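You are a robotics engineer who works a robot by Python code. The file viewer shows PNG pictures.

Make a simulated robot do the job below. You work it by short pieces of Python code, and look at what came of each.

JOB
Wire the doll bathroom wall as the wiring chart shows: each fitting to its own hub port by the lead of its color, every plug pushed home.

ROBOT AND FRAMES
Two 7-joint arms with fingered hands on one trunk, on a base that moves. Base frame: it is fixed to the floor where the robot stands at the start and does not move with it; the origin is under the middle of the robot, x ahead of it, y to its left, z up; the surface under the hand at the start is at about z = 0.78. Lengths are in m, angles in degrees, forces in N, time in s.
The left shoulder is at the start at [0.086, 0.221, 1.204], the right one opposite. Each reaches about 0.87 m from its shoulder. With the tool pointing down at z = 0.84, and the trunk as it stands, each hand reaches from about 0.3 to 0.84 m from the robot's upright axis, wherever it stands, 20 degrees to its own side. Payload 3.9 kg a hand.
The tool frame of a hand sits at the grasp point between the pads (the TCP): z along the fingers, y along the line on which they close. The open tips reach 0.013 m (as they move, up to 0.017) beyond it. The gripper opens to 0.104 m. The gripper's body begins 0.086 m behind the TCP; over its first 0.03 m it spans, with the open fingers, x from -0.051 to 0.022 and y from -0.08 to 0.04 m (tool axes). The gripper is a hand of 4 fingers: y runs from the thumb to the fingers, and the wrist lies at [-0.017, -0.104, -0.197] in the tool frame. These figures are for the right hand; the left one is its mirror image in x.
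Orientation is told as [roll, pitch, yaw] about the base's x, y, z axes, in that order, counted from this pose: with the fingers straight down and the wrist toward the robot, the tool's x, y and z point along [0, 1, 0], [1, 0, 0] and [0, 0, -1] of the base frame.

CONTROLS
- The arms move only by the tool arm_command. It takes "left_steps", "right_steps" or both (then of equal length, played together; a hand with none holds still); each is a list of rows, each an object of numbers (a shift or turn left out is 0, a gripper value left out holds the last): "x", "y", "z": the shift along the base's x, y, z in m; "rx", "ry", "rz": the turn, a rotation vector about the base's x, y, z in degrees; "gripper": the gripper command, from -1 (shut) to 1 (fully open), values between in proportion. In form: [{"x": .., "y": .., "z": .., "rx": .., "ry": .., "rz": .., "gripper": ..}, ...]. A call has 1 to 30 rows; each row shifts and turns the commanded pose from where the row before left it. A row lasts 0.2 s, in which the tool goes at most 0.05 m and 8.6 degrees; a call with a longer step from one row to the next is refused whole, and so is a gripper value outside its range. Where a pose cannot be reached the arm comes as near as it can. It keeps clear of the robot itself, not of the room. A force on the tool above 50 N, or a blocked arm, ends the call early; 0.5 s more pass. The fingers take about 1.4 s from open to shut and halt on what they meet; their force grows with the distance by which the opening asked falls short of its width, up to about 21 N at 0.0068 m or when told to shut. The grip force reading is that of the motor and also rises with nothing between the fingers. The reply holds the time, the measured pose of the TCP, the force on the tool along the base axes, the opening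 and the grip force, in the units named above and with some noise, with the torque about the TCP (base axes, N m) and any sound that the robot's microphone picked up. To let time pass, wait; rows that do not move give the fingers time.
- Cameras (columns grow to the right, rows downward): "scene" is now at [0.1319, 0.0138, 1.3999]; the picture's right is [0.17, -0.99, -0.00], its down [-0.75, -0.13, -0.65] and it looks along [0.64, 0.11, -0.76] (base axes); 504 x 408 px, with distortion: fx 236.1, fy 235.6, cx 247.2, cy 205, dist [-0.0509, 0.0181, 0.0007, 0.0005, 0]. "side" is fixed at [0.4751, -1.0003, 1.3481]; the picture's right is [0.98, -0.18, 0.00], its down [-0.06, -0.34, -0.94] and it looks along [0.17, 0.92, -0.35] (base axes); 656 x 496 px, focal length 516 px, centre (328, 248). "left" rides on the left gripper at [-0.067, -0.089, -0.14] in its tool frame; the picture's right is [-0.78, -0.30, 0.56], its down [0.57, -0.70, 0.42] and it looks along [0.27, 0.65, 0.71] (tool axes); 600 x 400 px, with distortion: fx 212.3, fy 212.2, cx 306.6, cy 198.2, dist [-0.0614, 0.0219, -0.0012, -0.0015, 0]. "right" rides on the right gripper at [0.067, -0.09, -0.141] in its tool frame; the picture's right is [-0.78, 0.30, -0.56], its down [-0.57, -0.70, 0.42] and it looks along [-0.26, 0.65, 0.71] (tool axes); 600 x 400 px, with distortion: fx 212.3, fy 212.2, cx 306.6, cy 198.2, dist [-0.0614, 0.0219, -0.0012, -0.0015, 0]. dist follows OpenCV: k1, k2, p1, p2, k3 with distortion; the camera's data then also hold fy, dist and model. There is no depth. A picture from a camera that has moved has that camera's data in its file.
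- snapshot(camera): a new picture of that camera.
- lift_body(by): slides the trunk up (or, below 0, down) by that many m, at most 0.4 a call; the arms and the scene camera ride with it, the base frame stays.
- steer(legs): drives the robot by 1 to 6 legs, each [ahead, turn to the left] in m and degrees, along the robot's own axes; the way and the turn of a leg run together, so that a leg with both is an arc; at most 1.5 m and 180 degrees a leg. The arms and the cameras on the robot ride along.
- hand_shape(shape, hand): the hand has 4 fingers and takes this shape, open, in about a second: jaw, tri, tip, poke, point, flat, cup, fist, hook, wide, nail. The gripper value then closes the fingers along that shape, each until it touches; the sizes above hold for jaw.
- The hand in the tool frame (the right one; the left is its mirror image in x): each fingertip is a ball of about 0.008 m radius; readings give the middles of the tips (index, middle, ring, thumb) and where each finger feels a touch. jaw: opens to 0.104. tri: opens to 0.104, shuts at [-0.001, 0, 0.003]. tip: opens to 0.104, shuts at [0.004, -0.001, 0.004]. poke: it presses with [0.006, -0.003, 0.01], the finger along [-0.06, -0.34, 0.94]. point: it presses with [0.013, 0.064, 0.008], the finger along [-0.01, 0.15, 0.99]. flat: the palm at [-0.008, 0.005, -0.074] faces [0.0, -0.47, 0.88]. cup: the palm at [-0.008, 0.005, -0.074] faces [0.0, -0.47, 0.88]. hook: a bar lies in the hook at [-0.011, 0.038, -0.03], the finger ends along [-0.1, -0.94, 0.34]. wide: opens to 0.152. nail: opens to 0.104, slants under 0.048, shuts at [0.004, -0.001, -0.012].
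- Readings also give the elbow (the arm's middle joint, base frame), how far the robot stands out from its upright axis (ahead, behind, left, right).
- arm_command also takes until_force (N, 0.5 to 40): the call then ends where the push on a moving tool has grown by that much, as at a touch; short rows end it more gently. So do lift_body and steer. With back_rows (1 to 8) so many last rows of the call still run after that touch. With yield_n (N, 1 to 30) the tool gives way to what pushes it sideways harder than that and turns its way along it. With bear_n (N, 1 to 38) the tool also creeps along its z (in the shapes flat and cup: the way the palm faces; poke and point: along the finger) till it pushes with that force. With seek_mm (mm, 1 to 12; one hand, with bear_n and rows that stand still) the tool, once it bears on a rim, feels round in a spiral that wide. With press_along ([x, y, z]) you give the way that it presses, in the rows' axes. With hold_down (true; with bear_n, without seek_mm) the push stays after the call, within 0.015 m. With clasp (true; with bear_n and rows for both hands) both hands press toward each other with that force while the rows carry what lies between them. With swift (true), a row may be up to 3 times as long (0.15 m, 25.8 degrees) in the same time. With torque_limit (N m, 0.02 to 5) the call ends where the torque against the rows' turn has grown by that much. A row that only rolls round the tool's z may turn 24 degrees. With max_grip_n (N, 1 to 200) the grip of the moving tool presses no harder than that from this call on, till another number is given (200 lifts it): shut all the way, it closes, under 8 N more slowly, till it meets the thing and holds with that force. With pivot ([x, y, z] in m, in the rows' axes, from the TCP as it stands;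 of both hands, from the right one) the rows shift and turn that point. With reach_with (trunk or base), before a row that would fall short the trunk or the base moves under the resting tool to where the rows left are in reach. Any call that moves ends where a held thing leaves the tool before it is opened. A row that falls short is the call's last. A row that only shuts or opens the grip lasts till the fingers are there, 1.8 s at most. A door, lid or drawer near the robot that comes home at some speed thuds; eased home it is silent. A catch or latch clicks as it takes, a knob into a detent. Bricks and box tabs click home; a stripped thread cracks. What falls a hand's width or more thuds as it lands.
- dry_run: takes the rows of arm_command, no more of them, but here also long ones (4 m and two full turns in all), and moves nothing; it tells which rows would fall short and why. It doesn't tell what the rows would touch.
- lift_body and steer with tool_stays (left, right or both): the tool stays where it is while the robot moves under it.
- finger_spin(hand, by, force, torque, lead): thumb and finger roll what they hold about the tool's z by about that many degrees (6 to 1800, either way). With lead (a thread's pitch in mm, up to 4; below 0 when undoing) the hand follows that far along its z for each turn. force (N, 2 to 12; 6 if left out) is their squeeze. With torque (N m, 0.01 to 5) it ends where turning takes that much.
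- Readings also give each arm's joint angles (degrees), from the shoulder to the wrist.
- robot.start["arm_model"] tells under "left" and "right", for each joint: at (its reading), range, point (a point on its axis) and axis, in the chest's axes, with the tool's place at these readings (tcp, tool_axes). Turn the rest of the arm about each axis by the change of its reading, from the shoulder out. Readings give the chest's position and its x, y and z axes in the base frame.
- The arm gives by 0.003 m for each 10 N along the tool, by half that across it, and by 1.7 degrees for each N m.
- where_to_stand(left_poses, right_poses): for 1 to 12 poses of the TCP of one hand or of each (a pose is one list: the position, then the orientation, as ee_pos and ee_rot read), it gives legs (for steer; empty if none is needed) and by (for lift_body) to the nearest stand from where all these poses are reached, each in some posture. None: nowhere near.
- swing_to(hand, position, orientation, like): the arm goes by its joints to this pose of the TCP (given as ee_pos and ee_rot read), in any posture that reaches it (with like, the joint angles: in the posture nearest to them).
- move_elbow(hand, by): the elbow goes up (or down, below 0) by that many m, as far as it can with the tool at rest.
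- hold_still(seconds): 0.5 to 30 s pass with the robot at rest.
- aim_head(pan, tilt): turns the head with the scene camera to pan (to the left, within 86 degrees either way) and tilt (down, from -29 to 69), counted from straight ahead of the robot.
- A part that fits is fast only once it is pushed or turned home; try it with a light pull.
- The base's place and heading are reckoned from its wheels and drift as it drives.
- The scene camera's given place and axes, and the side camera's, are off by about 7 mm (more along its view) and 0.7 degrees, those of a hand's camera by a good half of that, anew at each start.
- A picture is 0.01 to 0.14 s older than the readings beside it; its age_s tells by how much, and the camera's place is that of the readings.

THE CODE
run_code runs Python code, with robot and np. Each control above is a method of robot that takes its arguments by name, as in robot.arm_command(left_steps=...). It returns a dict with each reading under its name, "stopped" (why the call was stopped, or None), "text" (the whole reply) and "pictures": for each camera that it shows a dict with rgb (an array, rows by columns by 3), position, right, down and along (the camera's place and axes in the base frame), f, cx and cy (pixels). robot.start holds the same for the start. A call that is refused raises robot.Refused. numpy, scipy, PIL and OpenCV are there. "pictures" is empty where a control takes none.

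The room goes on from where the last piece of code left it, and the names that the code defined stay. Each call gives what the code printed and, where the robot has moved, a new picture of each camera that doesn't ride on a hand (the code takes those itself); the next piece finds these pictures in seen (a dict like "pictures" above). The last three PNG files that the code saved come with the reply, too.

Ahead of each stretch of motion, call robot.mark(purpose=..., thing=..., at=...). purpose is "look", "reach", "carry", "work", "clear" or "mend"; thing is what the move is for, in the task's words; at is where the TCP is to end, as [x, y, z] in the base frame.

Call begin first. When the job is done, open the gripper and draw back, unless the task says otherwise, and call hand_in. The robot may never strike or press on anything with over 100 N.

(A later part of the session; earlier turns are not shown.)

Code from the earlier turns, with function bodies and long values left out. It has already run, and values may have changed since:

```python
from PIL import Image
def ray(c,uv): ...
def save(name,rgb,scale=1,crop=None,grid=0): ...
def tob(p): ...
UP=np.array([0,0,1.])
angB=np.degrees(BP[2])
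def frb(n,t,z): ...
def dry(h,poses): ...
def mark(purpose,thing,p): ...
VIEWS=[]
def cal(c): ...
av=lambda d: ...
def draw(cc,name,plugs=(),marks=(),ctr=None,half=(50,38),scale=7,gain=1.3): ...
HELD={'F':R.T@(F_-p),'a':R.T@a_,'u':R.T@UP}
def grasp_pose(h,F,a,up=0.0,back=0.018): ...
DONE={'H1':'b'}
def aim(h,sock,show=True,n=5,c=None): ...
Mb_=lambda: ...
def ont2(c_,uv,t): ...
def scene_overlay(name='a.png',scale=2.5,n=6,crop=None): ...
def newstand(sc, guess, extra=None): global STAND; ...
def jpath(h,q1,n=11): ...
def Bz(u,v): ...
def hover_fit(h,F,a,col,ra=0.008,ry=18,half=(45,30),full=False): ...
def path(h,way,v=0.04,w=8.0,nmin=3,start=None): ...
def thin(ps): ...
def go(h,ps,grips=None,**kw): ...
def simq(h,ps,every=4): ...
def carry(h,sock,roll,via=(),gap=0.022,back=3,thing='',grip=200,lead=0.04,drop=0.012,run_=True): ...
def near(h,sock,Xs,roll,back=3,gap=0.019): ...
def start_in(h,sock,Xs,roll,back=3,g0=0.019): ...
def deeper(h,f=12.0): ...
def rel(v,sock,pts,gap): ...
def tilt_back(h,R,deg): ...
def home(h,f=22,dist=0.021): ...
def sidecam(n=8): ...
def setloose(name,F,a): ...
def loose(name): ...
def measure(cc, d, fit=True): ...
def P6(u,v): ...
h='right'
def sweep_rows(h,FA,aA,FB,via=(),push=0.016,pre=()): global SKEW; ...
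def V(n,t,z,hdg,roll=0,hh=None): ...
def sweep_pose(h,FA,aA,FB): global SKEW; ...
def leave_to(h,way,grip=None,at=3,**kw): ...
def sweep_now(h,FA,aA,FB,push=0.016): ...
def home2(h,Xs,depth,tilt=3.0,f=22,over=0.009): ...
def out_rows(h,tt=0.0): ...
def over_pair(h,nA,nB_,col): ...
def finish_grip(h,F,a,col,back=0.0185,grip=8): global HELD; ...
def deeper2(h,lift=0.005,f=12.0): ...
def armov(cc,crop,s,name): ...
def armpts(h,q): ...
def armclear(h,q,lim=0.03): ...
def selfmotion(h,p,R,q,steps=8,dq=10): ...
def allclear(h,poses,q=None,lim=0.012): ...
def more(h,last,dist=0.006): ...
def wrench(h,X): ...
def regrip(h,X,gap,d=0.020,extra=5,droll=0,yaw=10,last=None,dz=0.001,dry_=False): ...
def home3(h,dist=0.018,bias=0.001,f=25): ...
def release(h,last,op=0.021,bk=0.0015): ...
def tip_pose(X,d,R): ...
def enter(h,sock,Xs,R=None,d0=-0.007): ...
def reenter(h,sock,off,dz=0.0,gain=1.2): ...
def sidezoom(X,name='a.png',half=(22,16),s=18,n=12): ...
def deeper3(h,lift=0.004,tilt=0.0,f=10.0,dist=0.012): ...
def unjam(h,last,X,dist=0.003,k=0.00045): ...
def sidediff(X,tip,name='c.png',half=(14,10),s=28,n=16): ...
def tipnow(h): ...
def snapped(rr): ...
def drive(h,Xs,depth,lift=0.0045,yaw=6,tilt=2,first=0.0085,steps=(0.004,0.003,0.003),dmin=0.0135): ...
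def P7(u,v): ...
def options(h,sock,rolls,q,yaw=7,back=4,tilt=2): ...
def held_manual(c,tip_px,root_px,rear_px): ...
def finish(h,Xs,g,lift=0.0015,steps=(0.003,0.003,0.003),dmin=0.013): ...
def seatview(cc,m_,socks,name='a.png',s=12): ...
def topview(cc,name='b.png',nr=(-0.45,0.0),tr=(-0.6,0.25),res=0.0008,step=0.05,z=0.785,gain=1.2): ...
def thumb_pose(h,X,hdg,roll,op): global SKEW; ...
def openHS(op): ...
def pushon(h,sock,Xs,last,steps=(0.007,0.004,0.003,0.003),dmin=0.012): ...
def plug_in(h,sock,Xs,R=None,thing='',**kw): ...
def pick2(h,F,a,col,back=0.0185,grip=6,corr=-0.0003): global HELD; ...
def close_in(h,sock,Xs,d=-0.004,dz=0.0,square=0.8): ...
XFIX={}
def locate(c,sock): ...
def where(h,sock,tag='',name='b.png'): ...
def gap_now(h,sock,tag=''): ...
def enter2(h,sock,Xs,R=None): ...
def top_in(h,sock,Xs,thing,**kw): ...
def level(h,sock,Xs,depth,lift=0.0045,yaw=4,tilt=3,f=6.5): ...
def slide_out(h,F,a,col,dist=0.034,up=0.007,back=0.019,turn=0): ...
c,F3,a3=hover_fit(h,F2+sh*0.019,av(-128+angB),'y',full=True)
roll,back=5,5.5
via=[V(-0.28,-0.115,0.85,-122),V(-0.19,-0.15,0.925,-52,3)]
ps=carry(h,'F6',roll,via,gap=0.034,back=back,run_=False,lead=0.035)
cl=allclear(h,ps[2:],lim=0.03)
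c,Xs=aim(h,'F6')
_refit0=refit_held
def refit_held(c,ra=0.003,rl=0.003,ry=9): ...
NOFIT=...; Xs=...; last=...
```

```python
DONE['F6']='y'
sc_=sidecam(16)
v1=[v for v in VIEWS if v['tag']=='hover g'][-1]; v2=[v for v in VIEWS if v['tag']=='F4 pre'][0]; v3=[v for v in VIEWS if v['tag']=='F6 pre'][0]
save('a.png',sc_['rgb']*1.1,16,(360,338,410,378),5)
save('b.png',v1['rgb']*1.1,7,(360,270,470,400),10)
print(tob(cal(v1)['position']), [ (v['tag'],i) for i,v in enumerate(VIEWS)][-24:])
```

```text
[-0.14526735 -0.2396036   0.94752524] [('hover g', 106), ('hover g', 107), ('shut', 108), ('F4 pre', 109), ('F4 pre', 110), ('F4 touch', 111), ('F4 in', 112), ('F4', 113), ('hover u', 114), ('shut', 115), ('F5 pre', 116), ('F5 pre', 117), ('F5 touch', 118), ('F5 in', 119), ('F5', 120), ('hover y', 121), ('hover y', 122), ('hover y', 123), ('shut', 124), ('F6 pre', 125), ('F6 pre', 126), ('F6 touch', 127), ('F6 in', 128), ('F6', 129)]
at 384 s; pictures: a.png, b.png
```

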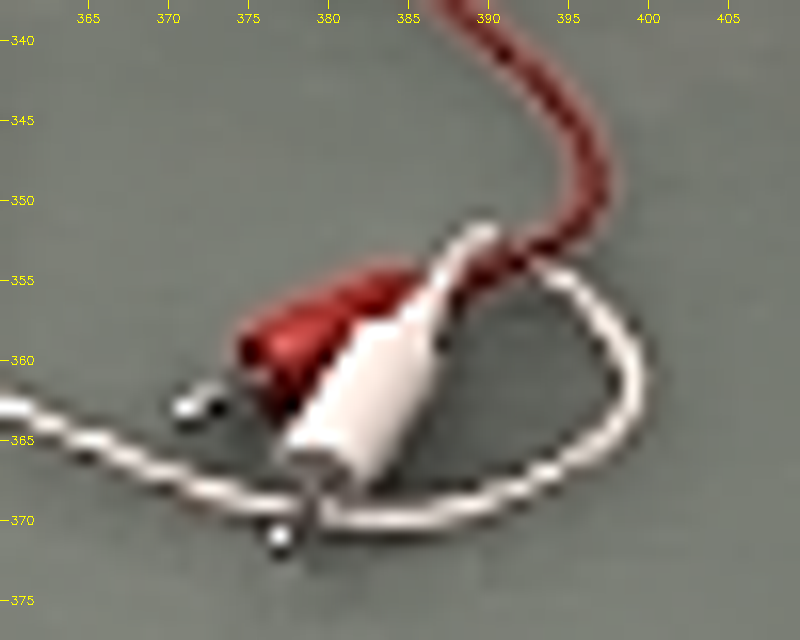

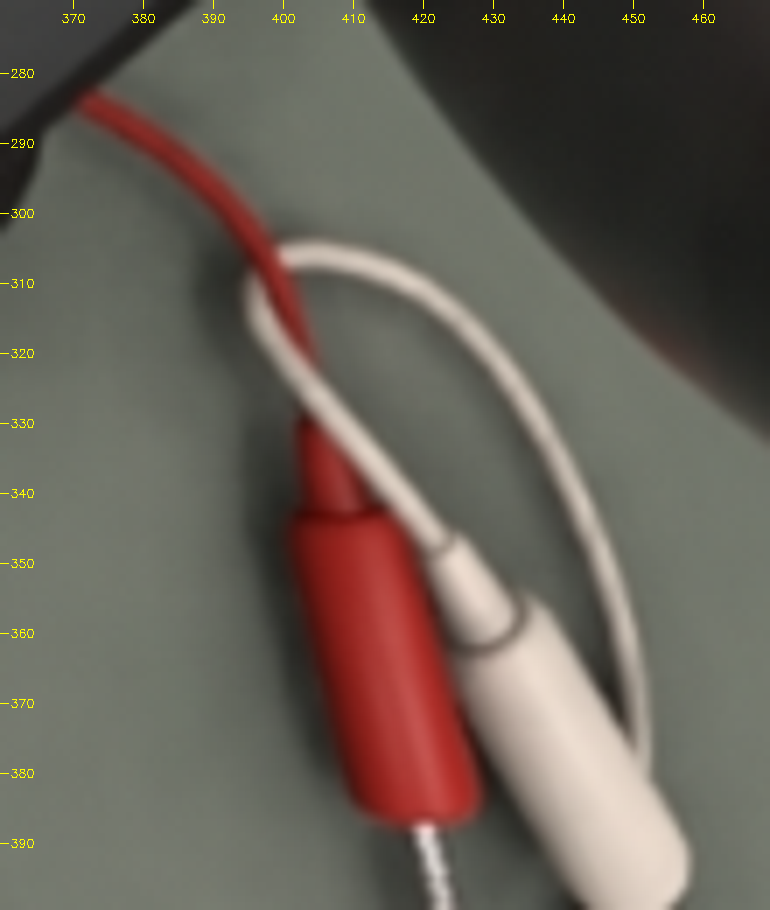

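```python
v0=VIEWS[105]; print(v0['tag']); cv0=cal(v0)
def tri2(c1,u1,c2,u2):
    A=np.zeros((3,3)); b=np.zeros(3); rs=[]
    for c_,u_ in ((c1,u1),(c2,u2)):
        d=np.ravel(ray(c_,np.array(u_,float))); d=d/np.linalg.norm(d); M=np.eye(3)-np.outer(d,d); A+=M; b+=M@c_['position']; rs.append((M,c_['position']))
    X=np.linalg.solve(A,b); return X,round(float(np.linalg.norm(rs[0][0]@(X-rs[0][1]))*2e3),1)
for nm,u1,u2 in (('w tip',(421.0,369.5),(377,371)),('w rear',(401.5,320),(384.3,359.3)),('r tip',(389.6,361),(371,363)),('r rear',(386.2,308),(385,357)),('hook',(379.5,281.5),(389.5,352))):
    X,e=tri2(cv0,u1,sc_,u2); print(nm,tob(X).round(4),e)
save('a.png',v0['rgb']*1.1,7,(350,265,440,385),10);
```

```text
hover g
w tip [-0.2087 -0.3685  0.7833] 0.9
w rear [-0.1767 -0.3544  0.7904] 1.5
r tip [-0.2024 -0.3426  0.7851] 1.2
r rear [-0.1673 -0.345   0.7871] 0.2
hook [-0.1487 -0.3397  0.7901] 3.8
at 384 s; pictures: a.png
```

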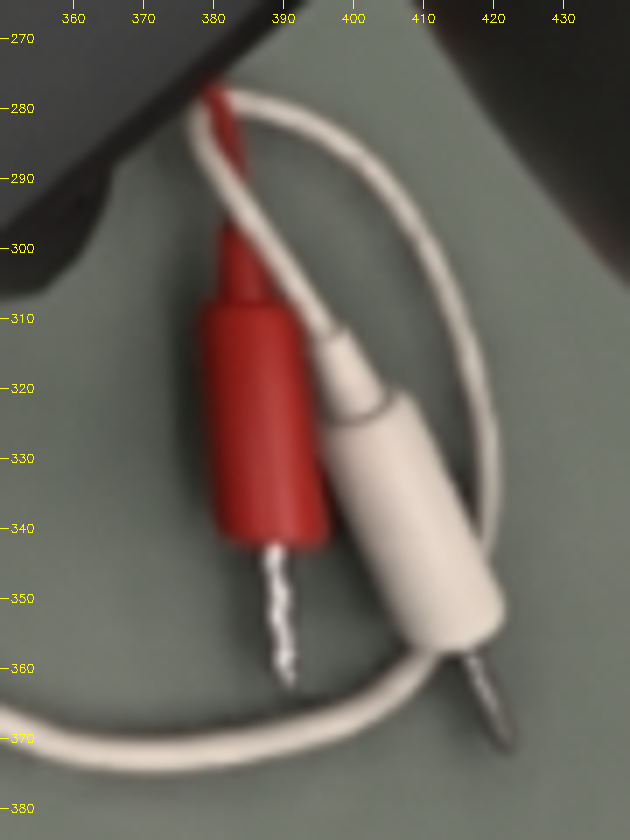

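```python
o_=measure(sc_,{'kB':(np.array([295,330.]),np.array([291.5,340.])),'pA':(np.array([301,339.]),np.array([301.7,349.5]))}); draw(sc_,'c.png',o_,half=(30,20),scale=10)
setloose('kB',frb(-0.2715,-0.168,0.786),av(-134+angB)); F,a=loose('kB')
way=[V(-0.13,-0.17,0.965,-18,4),V(-0.25,-0.165,0.92,-85),grasp_pose(h,F,a,0.05),grasp_pose(h,F,a,0.022)]
ps,gr=leave_to(h,way); print(len(ps),allclear(h,ps,lim=0.015)); tx=dry(h,thin(ps)); print(tx[:100]); assert tx.startswith('every')
mark('clear','yellow lead, towel warmer',ps[3][0]); release(h,last)
ps,gr=leave_to(h,way)
mark('reach','black lead',grasp_pose(h,F,a)[0])
go(h,ps,gr)
c,F_,a_=hover_fit(h,F,a,'k',ra=0.005,ry=12,full=True)
```

```text
kB [-0.273 -0.169] -130 0.57 [3.1 1.5 1.7]
pA [-0.279 -0.211] -120 0.24 [ 2.5 -0.2  0.5]
23 {'board': (1, 'tIP'), 'towel': (9, 'tmeta'), 'plugF6': (6, 'mDIP')}
every row is in reach
right fingertips at the last pose, as now bent (base frame): [[0.585, -0.015, 
t 385.6 stop None | pinch(b) [-0.0159 -0.1505  0.9348] F(b) [-0.8  0.  -0.4] open 0.0219 grip 0.1 q [58, 96, -78, 87, -106, 88, 0]
    > right joints allow a turn about the tool's z of: [150.0, -100.0]
    > stops so far: 1
t 390.7 stop None | pinch(b) [-0.2595 -0.1574  0.8111] F(b) [ 0.5  0.8 -0.4] open 0.0222 grip 0.0 q [38, 102, -95, 98, -31, 52, 81]
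    > right joints allow a turn about the tool's z of: [50.0, -280.0]
    > stops so far: 1
plug fit 0.24 [ 0.6 -0.5  4.6] face(b) [-0.2723 -0.168   0.786 ] heading(b) -129.4
at 391 s; pictures: scene, side, c.png, b.png, a.png
```

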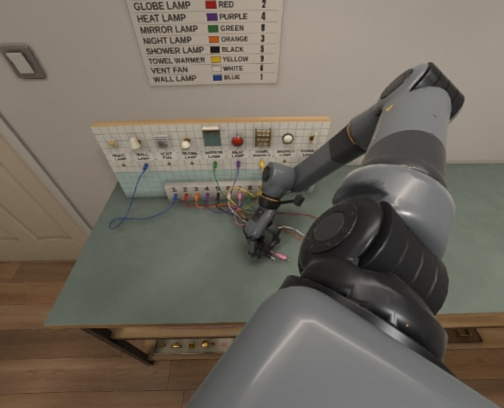

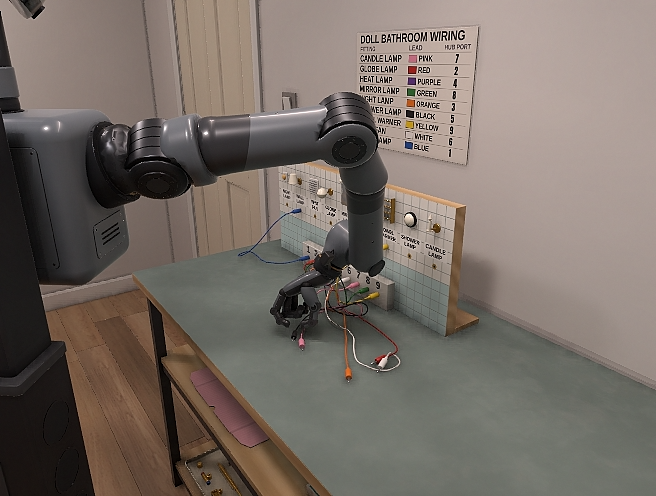

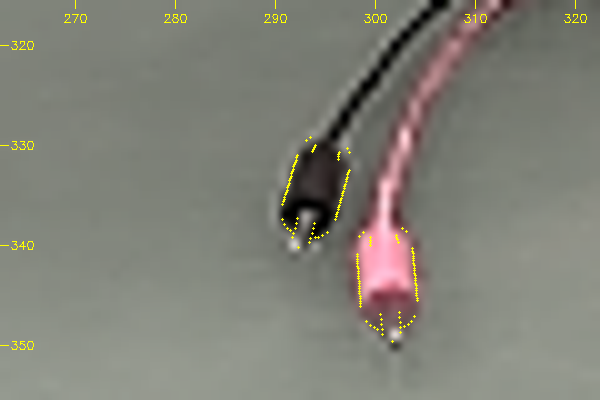

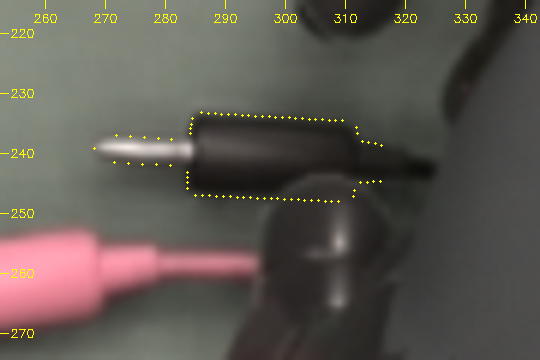

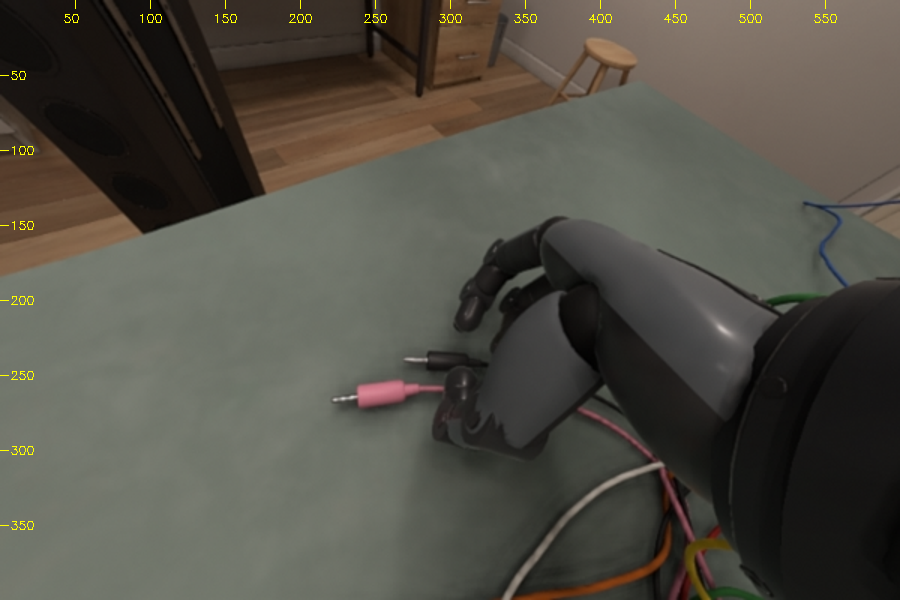

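```python
c,F2,a2=slide_out(h,F_,a_,'k',dist=0.023,turn=-9)
```

```text
t 392.1 stop None | pinch(b) [-0.2723 -0.1422  0.7981] F(b) [-0.2 -0.1  0. ] open 0.0222 grip 0.1 q [37, 100, -95, 99, -29, 48, 83]
    > right joints allow a turn about the tool's z of: [40.0, -290.0]
    > stops so far: 1
plug fit 0.21 [-2.4  3.  -0.6] face(b) [-0.2816 -0.1579  0.786 ] heading(b) -139.1
at 392 s; pictures: scene, side, b.png, a.png
```

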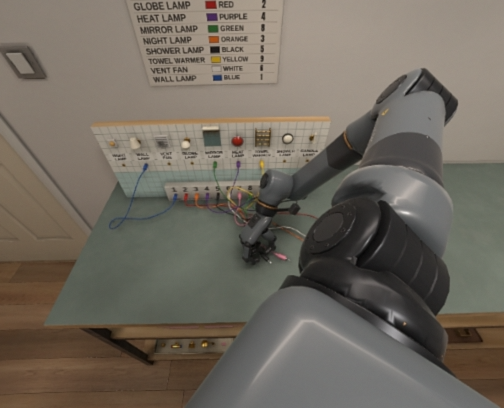

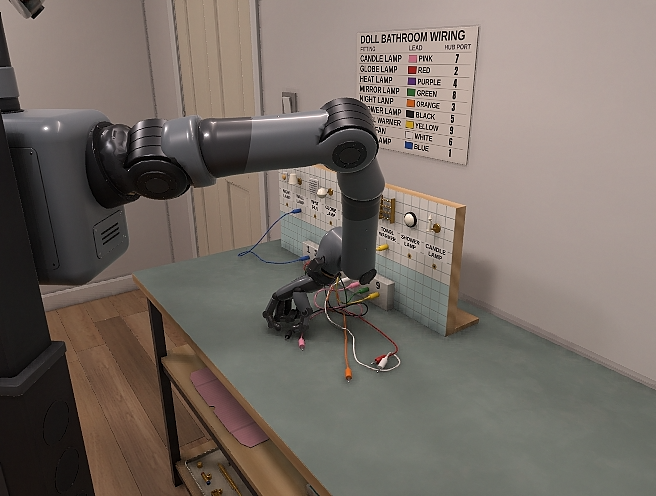

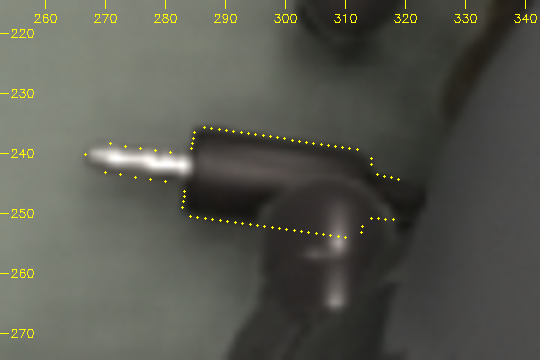

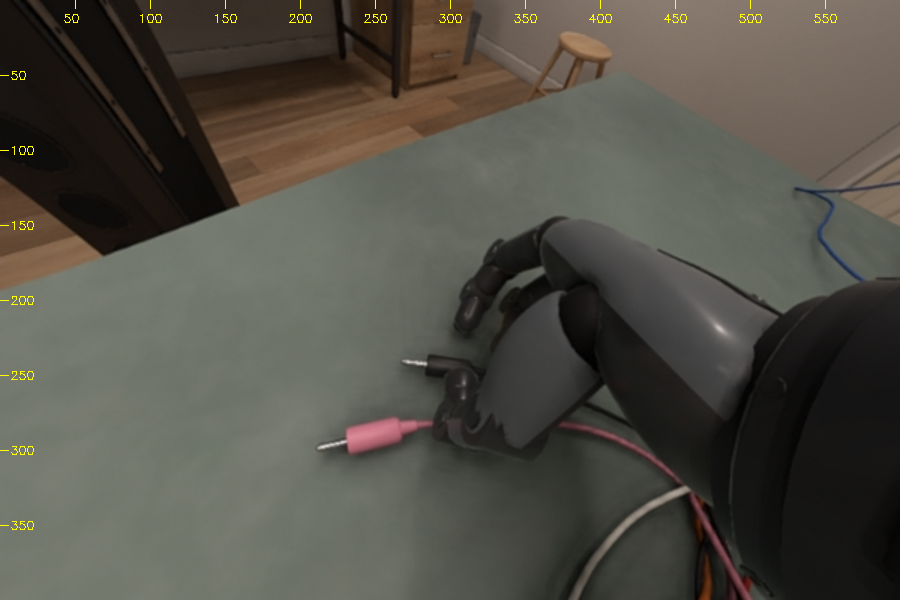

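```python
c,F_,a_=pick2(h,F2,a2,'k',back=0.018)
options(h,'F7',(5,8,11),np.array([51,100,-72,96,-106,88,0.]),tilt=2,yaw=3,back=5)
```

```text
down z 0.7889 [[0.0045, 0.0207, -0.0043], None, None, None]
t 395.1 stop None | pinch(b) [-0.2678 -0.1466  0.7887] F(b) [ 0.6 -0.2  2.1] open 0.0081 grip 6.5 q [36, 100, -95, 98, -28, 47, 82]
    > right_touch: [[0.0052, 0.0046, -0.0096], -, -, [-0.0001, -0.0085, -0.0099]]
    > right joints allow a turn about the tool's z of: [40.0, -290.0]
    > stops so far: 1
held fit 0.29 [0.13 1.24 2.51] F [ 0.0182 -0.0084 -0.0016] a [ 0.867 -0.313  0.388] tip px [266.6 232.2]
5 {'board': (10, 'cam')} 
    push {'board': (0, 'tIP'), 'towel': (12, 'tMCP')}
8 {} 
    push {'board': (0, 'tIP'), 'towel': (12, 'tMCP')}
11 {} 
    push {'board': (0, 'tIP')}
at 395 s; pictures: scene, side, b.png
```

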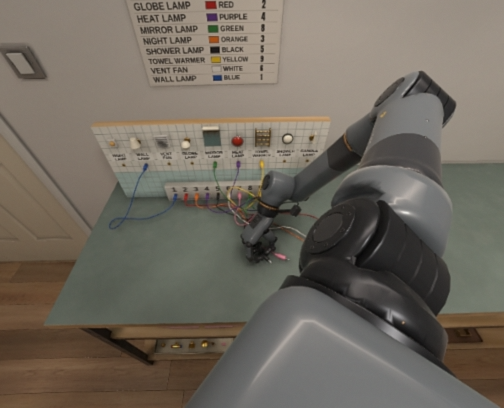

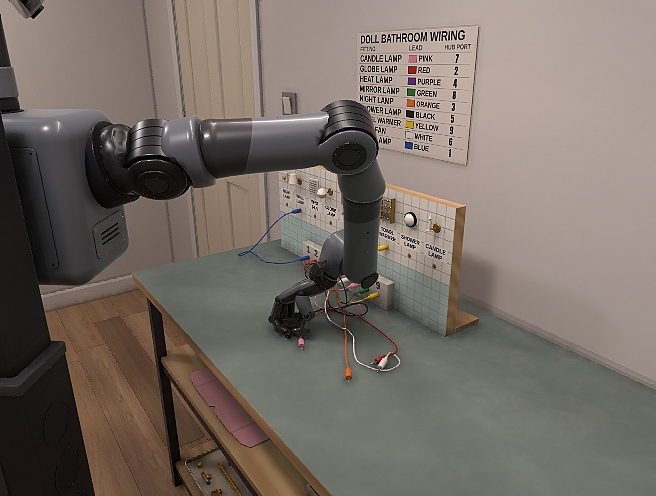

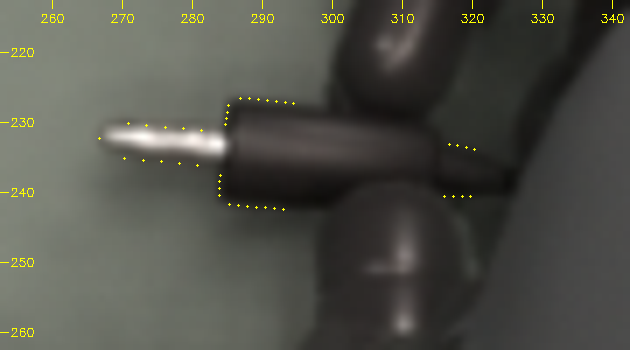

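```python
roll,back=8,5
via=[V(-0.255,-0.165,0.845,-118),V(-0.18,-0.22,0.915,-50,4)]
ps=carry(h,'F7',roll,via,gap=0.034,back=back,run_=False,lead=0.035); cl=allclear(h,ps[2:],lim=0.03); print(cl)
tg=carry(h,'F7',roll,via,gap=0.034,back=back,thing='black lead to the shower lamp',grip=9,lead=0.035)
c,Xs=aim(h,'F7'); save('c.png',c['rgb'],1.5,grid=50);
```

```text
22 path {} | in {'board': (11, 'tIP'), 'towel': (19, 'tMCP')}
every row is in reach
right fingertips at the last pose, as now bent (base frame): [[0.814, -0.017, 0.928], [0.782, -0.017, 0.953], [0.761, -0.016, 0.954], [0.804, 0.004, 0.933]]
{'table': (28, 'rPIP'), 'board': (27, 'cam')}
22 path {} | in {'board': (11, 'tIP'), 'towel': (19, 'tMCP')}
t 400.0 stop None | pinch(b) [-0.0536 -0.2287  0.9281] F(b) [-0.9  0.1  0.2] open 0.0042 grip 3.7 q [47, 113, -77, 100, -100, 75, -5]
    > right_touch: [[0.005, 0.0022, -0.0098], -, -, [0.0016, -0.0085, -0.0089]]
    > right joints allow a turn about the tool's z of: [190.0, -80.0]
    > stops so far: 1
held fit 0.38 [-0.18 -0.34 -4.01] F [ 0.0183 -0.0082 -0.0019] a [ 0.888 -0.247  0.388] tip px [267.1 230.7]
loc [] lines 56 inl 55 shift(b) [ 0.75 -1.23  1.21] rot [-0.06  0.06  0.02] res 
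tip - socket [-20.84  -1.22  -0.86] axis [-2.7  4.4] ring off (np.float64(0.43), np.float64(0.26))
at 400 s; pictures: scene, side, b.png, c.png
```

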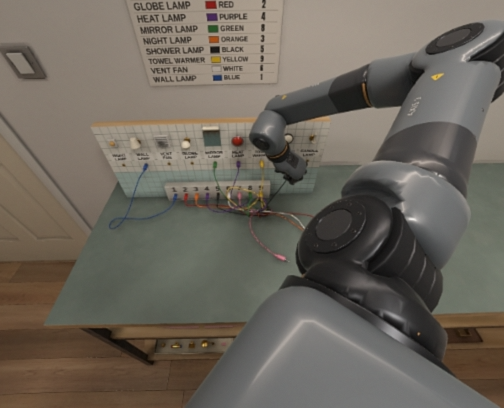

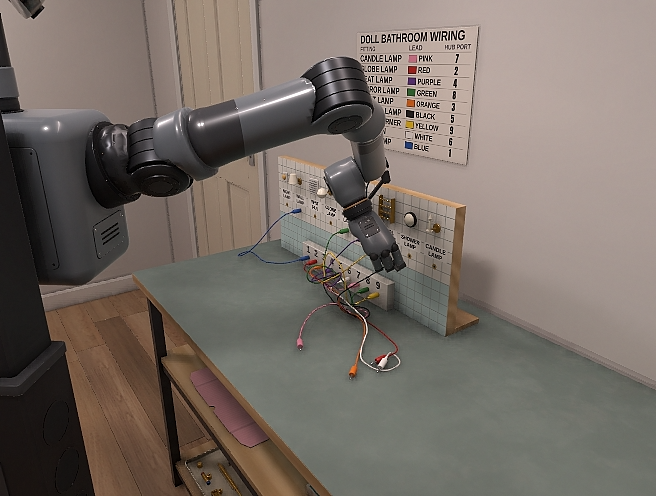

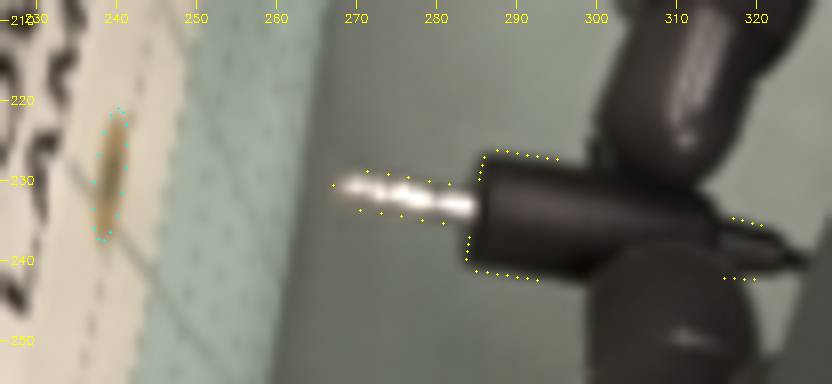

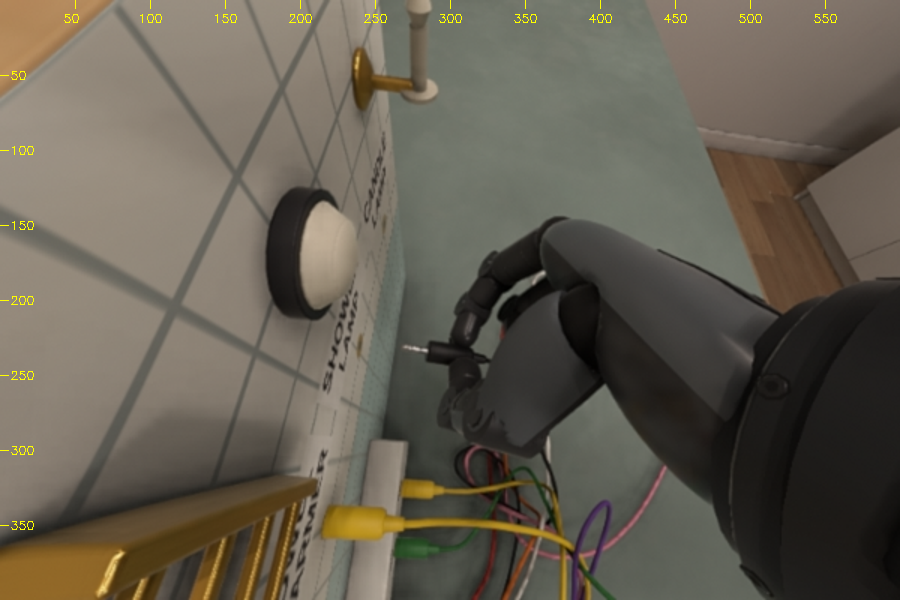

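```python
def top_in(h,sock,Xs,thing,fit1=True,**kw):
    global NOFIT
    try:
        NOFIT=not fit1
        c,Xs2=close_in(h,sock,Xs); dlt=(Xs2-Xs)@Mb_().T*1e3; print('moved',dlt.round(1))
        if np.abs(dlt).max()>3.5: raise RuntimeError('relocated far')
        Xs=(Xs+2*Xs2)/3; XFIX[sock]=Xs; NOFIT=True
        return plug_in(h,sock,Xs-UP*0.0002,None,thing,**kw)
    finally: NOFIT=False
done,last,off,Xs=top_in(h,'F7',Xs,'black plug into the shower lamp',yaw=4,tilt=2); print(done)
```

```text
{}
t 401.2 stop None | pinch(b) [-0.0371 -0.2293  0.9295] F(b) [-0.6 -0.2  0. ] open 0.0051 grip 4.6 q [47, 112, -76, 97, -101, 74, -9]
    > right_touch: [[0.0047, 0.0018, -0.0087], -, -, [0.0017, -0.0082, -0.0102]]
    > right joints allow a turn about the tool's z of: [190.0, -80.0]
    > stops so far: 1
held fit 0.34 [ 0.01 -0.09 -0.33] F [ 0.0183 -0.0081 -0.0019] a [ 0.89  -0.241  0.388] tip px [267.1 230.5]
loc [] lines 45 inl 44 shift(b) [ 1.83 -1.19  1.03] rot [-0.11  0.    0.01] res 
tip - socket [-3.19 -0.59  0.3 ] axis [-1.   4.4] ring off (np.float64(0.79), np.float64(1.35))
moved [-1.2 -0.2  0.2]
t 402.5 stop None | pinch(b) [-0.0311 -0.2281  0.9297] F(b) [-2.3  0.3 -1.6] open 0.0048 grip 4.8 q [47, 111, -76, 96, -101, 74, -10]
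    > right_touch: [[0.0029, 0.002, -0.0077], -, -, [0.0021, -0.0079, -0.0101]]
    > right joints allow a turn about the tool's z of: [190.0, -80.0]
    > stops so far: 1
by picture [ 2.53  0.19 -0.69] axis [-0.9  4.4] cam n -0.0168
{'board': (1, 'tIP'), 'towel': (11, 'tMCP')}
t 403.9 stop None | pinch(b) [-0.0238 -0.2295  0.9331] F(b) [-4.3  0.2 -2.1] open 0.0029 grip 20.9 q [47, 110, -76, 94, -101, 75, -6]
    > right_touch: [[0.0038, 0.0029, -0.0084], -, -, [0.0009, -0.0081, -0.0062]]
    > right joints allow a turn about the tool's z of: [190.0, -80.0]
    > stops so far: 1
F(b) [-4.3  0.2 -2.1] M about pin [ 0.021 -0.004 -0.026] index [-25.  -13.    1.6] thumb [-27.7   8.2   5.5]
by picture [ 9.8  -2.63  4.98] axis [-4.1  6.1] cam n -0.0117
shift mm [ 0.   0.4 -0.2]
t 404.6 stop None | pinch(b) [-0.021  -0.23    0.9328] F(b) [-10.5   1.   -1.3] open 0.0025 grip 21.2 q [48, 110, -75, 93, -101, 76, -7]
    > right_touch: [[0.0039, 0.0034, -0.0076], -, -, [-0.0013, -0.0068, -0.0075]]
    > right joints allow a turn about the tool's z of: [190.0, -90.0]
    > stops so far: 1
F(b) [-10.5   1.   -1.3] M about pin [-0.     0.032  0.003] index [-23.3 -12.9   2.6] thumb [-26.8   8.8   4.8]
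shift mm [-0.  -0.   0.6]
t 405.5 stop None | pinch(b) [-0.0155 -0.2292  0.9338] F(b) [-8.9  0.9 -2.7] open 0.0025 grip 20.7 q [48, 109, -75, 92, -101, 76, -8]
    > right_touch: [[0.0046, 0.0036, -0.0075], -, -, [-0.0009, -0.0069, -0.0084]]
    > right joints allow a turn about the tool's z of: [190.0, -90.0]
    > heard: snap
    > stops so far: 1
F(b) [-8.9  0.9 -2.7] M about pin [-0.009 -0.024 -0.079] index [-17.8 -12.1   3.6] thumb [-21.3   9.6   5.8]
shift mm [ 0.   1.4 -0.4]
t 406.2 stop None | pinch(b) [-0.0157 -0.2282  0.9327] F(b) [-14.3   1.3  -3. ] open 0.0031 grip 21.0 q [48, 109, -75, 92, -101, 76, -8]
    > right_touch: [[0.0039, 0.0036, -0.0076], -, -, [-0.0001, -0.0072, -0.0076]]
    > right joints allow a turn about the tool's z of: [190.0, -90.0]
    > stops so far: 1
F(b) [-14.3   1.3  -3. ] M about pin [-0.034  0.016 -0.031] index [-18.  -11.2   2.5] thumb [-21.4  10.5   4.7]
gap mm -0.2 fit 0.36 [ 5.2  0.3 -0.1]
True
at 406 s; pictures: scene, side, b.png, a.png, c.png
```

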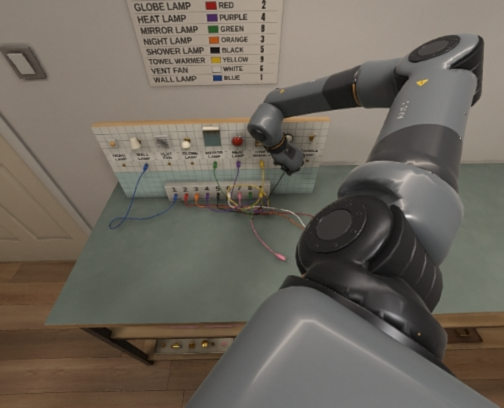

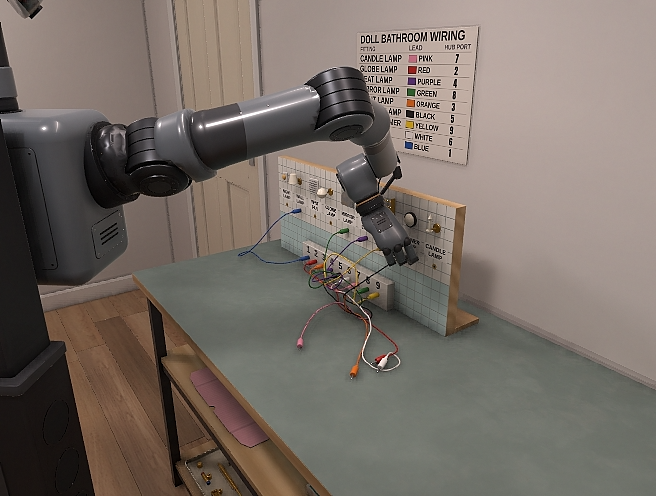

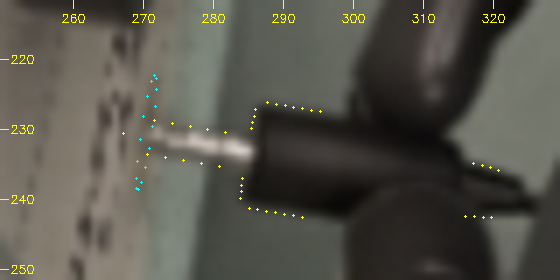

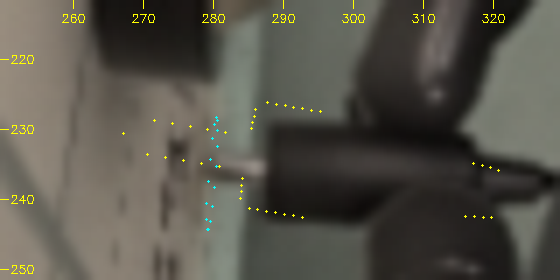

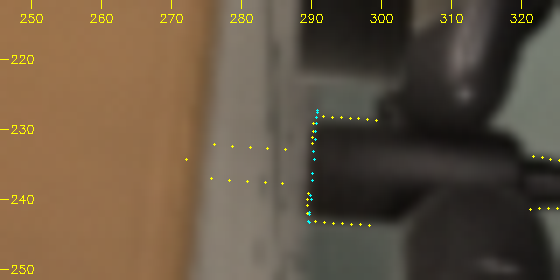

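```python
DONE['F7']='k'
sc_=sidecam(16); topview(sc_,'a.png',nr=(-0.35,0.0),tr=(-0.45,0.0),res=0.0005)
save('b.png',sc_['rgb']*1.2,7,(280,245,430,390),10);
```

```text
at 406 s; pictures: a.png, b.png
```

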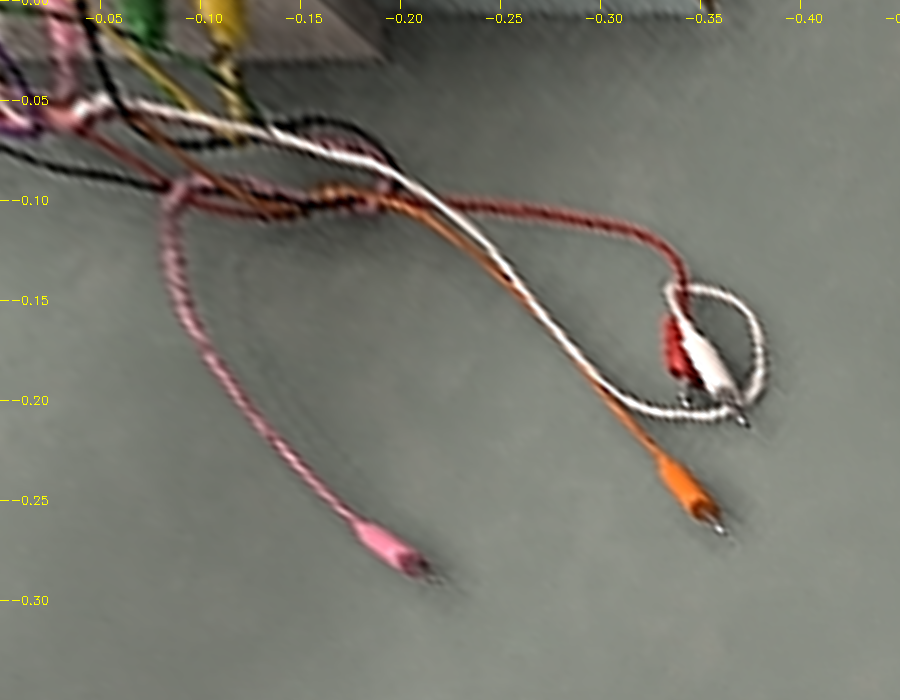

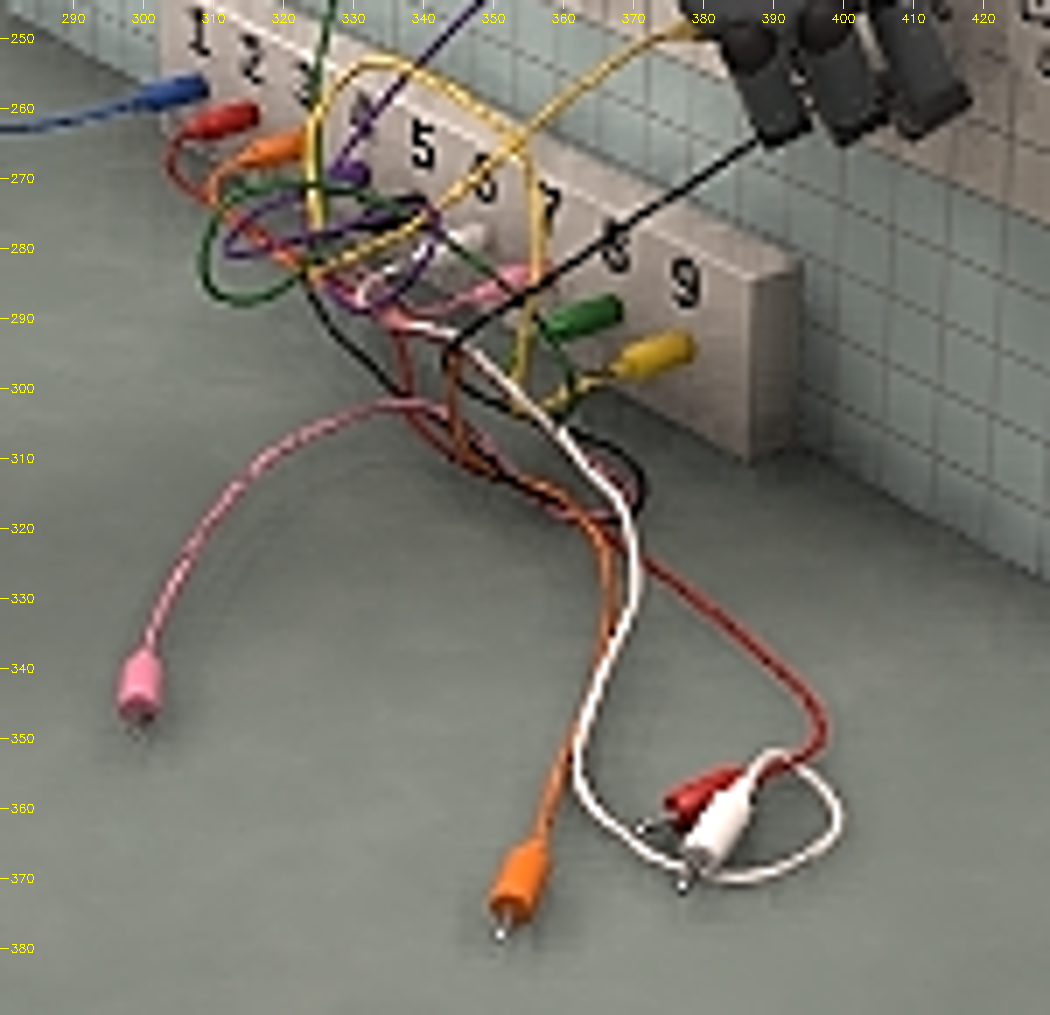

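```python
o_=measure(sc_,{'pA':(np.array([300.3,338.]),np.array([299,349.3]))}); F,a=loose('pA')
way=[V(-0.13,-0.24,0.965,-18,4),V(-0.26,-0.215,0.92,-80),grasp_pose(h,F,a,0.05),grasp_pose(h,F,a,0.02)]
ps,gr=leave_to(h,way); print(len(ps),allclear(h,ps,lim=0.015)); tx=dry(h,thin(ps)); print(tx[:100]); assert tx.startswith('every')
mark('clear','black lead, shower lamp',ps[3][0]); release(h,last)
ps,gr=leave_to(h,way)
mark('reach','pink lead',grasp_pose(h,F,a)[0])
go(h,ps,gr)
c,F_,a_=hover_fit(h,F,a,'p',ra=0.005,ry=12,full=True)
```

```text
pA [-0.282 -0.206] -126 0.27 [ 3.  -0.   0.2]
23 {'board': (4, 'tIP'), 'towel': (11, 'tMCP'), 'plugF7': (5, 'thb')}
every row is in reach
right fingertips at the last pose, as now bent (base frame): [[0.59, -0.056, 0
t 407.8 stop None | pinch(b) [-0.0143 -0.2286  0.9329] F(b) [-0.7  0.2  0.7] open 0.0234 grip 0.1 q [47, 109, -75, 92, -101, 75, -8]
    > right joints allow a turn about the tool's z of: [190.0, -90.0]
    > stops so far: 1
t 412.8 stop None | pinch(b) [-0.2717 -0.1927  0.8087] F(b) [ 0.6 -0.5 -0.3] open 0.023 grip 0.1 q [37, 104, -96, 99, -35, 55, 74]
    > right joints allow a turn about the tool's z of: [50.0, -280.0]
    > stops so far: 1
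plug fit 0.21 [0.1 1.4 1.7] face(b) [-0.2807 -0.2074  0.786 ] heading(b) -123.9
at 413 s; pictures: scene, side, b.png, a.png
```

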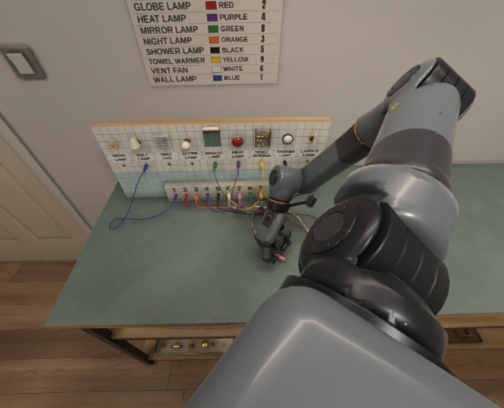

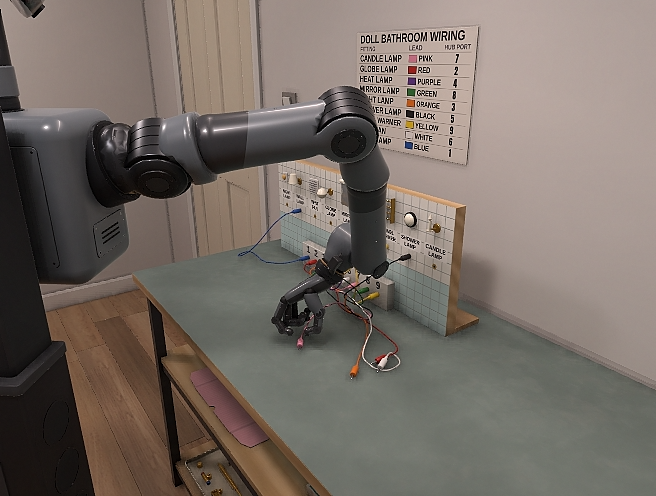

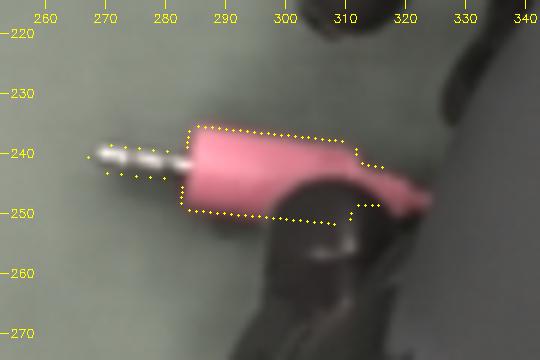

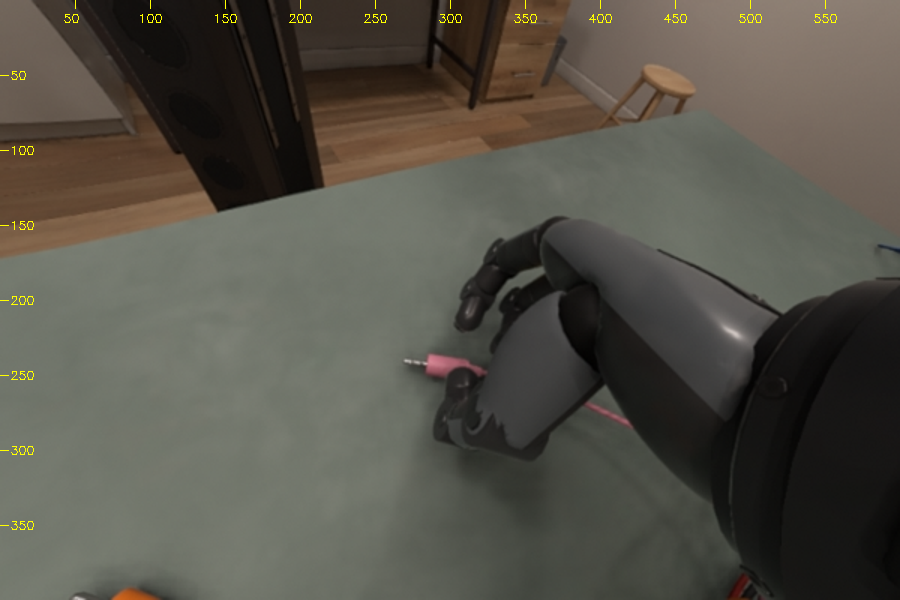

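```python
c,F_,a_=pick2(h,F_,a_,'p',back=0.018); Image.open('b.png').save('a.png')
roll,back=8,5
options(h,'F8',(8,),np.array([47,113,-77,100,-100,75,-5.]),tilt=2,yaw=3,back=5)
via=[V(-0.255,-0.215,0.845,-105),V(-0.18,-0.275,0.91,-45,4)]
ps=carry(h,'F8',roll,via,gap=0.034,back=back,run_=False,lead=0.035); cl=allclear(h,ps[2:],lim=0.03); print(cl)
assert not any(v[0]<12 for k,v in cl.items())
tg=carry(h,'F8',roll,via,gap=0.034,back=back,thing='pink lead to the candle lamp',grip=14,lead=0.035)
c,Xs=aim(h,'F8'); save('c.png',c['rgb'],1.5,grid=50);
```

```text
down z 0.7894 [[0.0037, 0.0208, -0.0053], None, None, None]
t 416.2 stop None | pinch(b) [-0.2702 -0.192   0.7894] F(b) [-0.1 -0.6  3. ] open 0.0062 grip 5.8 q [36, 100, -96, 96, -34, 54, 72]
    > right_touch: [[0.0061, 0.0025, -0.0112], -, -, [0.0005, -0.0071, -0.0102]]
    > right joints allow a turn about the tool's z of: [50.0, -280.0]
    > stops so far: 1
held fit 0.25 [-0.35 -0.47  2.12] F [ 0.0183 -0.0068 -0.0018] a [ 0.868 -0.311  0.388] tip px [267.6 230.3]
8 {} 
    push {'board': (0, 'tIP'), 'candle': (10, 'tbase')}
21 path {} | in {'board': (11, 'tIP'), 'candle': (17, 'tbase')}
every row is in reach
right fingertips at the last pose, as now bent (base frame): [[0.844, -0.086, 0.928], [0.811, -0.086, 0.957], [0.79, -0.086, 0.958], [0.834, -0.067, 0.932]]
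{'table': (29, 'rPIP'), 'board': (27, 'cam')}
21 path {} | in {'board': (11, 'tIP'), 'candle': (17, 'tbase')}
t 420.9 stop None | pinch(b) [-0.0523 -0.306   0.9285] F(b) [-0.8  0.2  0.4] open 0.005 grip 6.6 q [46, 122, -84, 101, -98, 65, -12]
    > right_touch: [[0.0053, 0.0034, -0.0118], -, -, [0.0026, -0.0069, -0.0116]]
    > right joints allow a turn about the tool's z of: [200.0, -70.0]
    > stops so far: 1
held fit 0.29 [ 0.18 -1.04 -6.55] F [ 0.0189 -0.006  -0.0019] a [ 0.9   -0.201  0.387] tip px [267.8 227.2]
loc [] lines 54 inl 50 shift(b) [ 0.82 -0.33  0.4 ] rot [-0.02  0.03  0.01] res 
tip - socket [-19.5   -4.25  -1.72] axis [-5.   3.9] ring off (np.float64(0.31), np.float64(0.17))
at 421 s; pictures: scene, side, a.png, b.png, c.png
```

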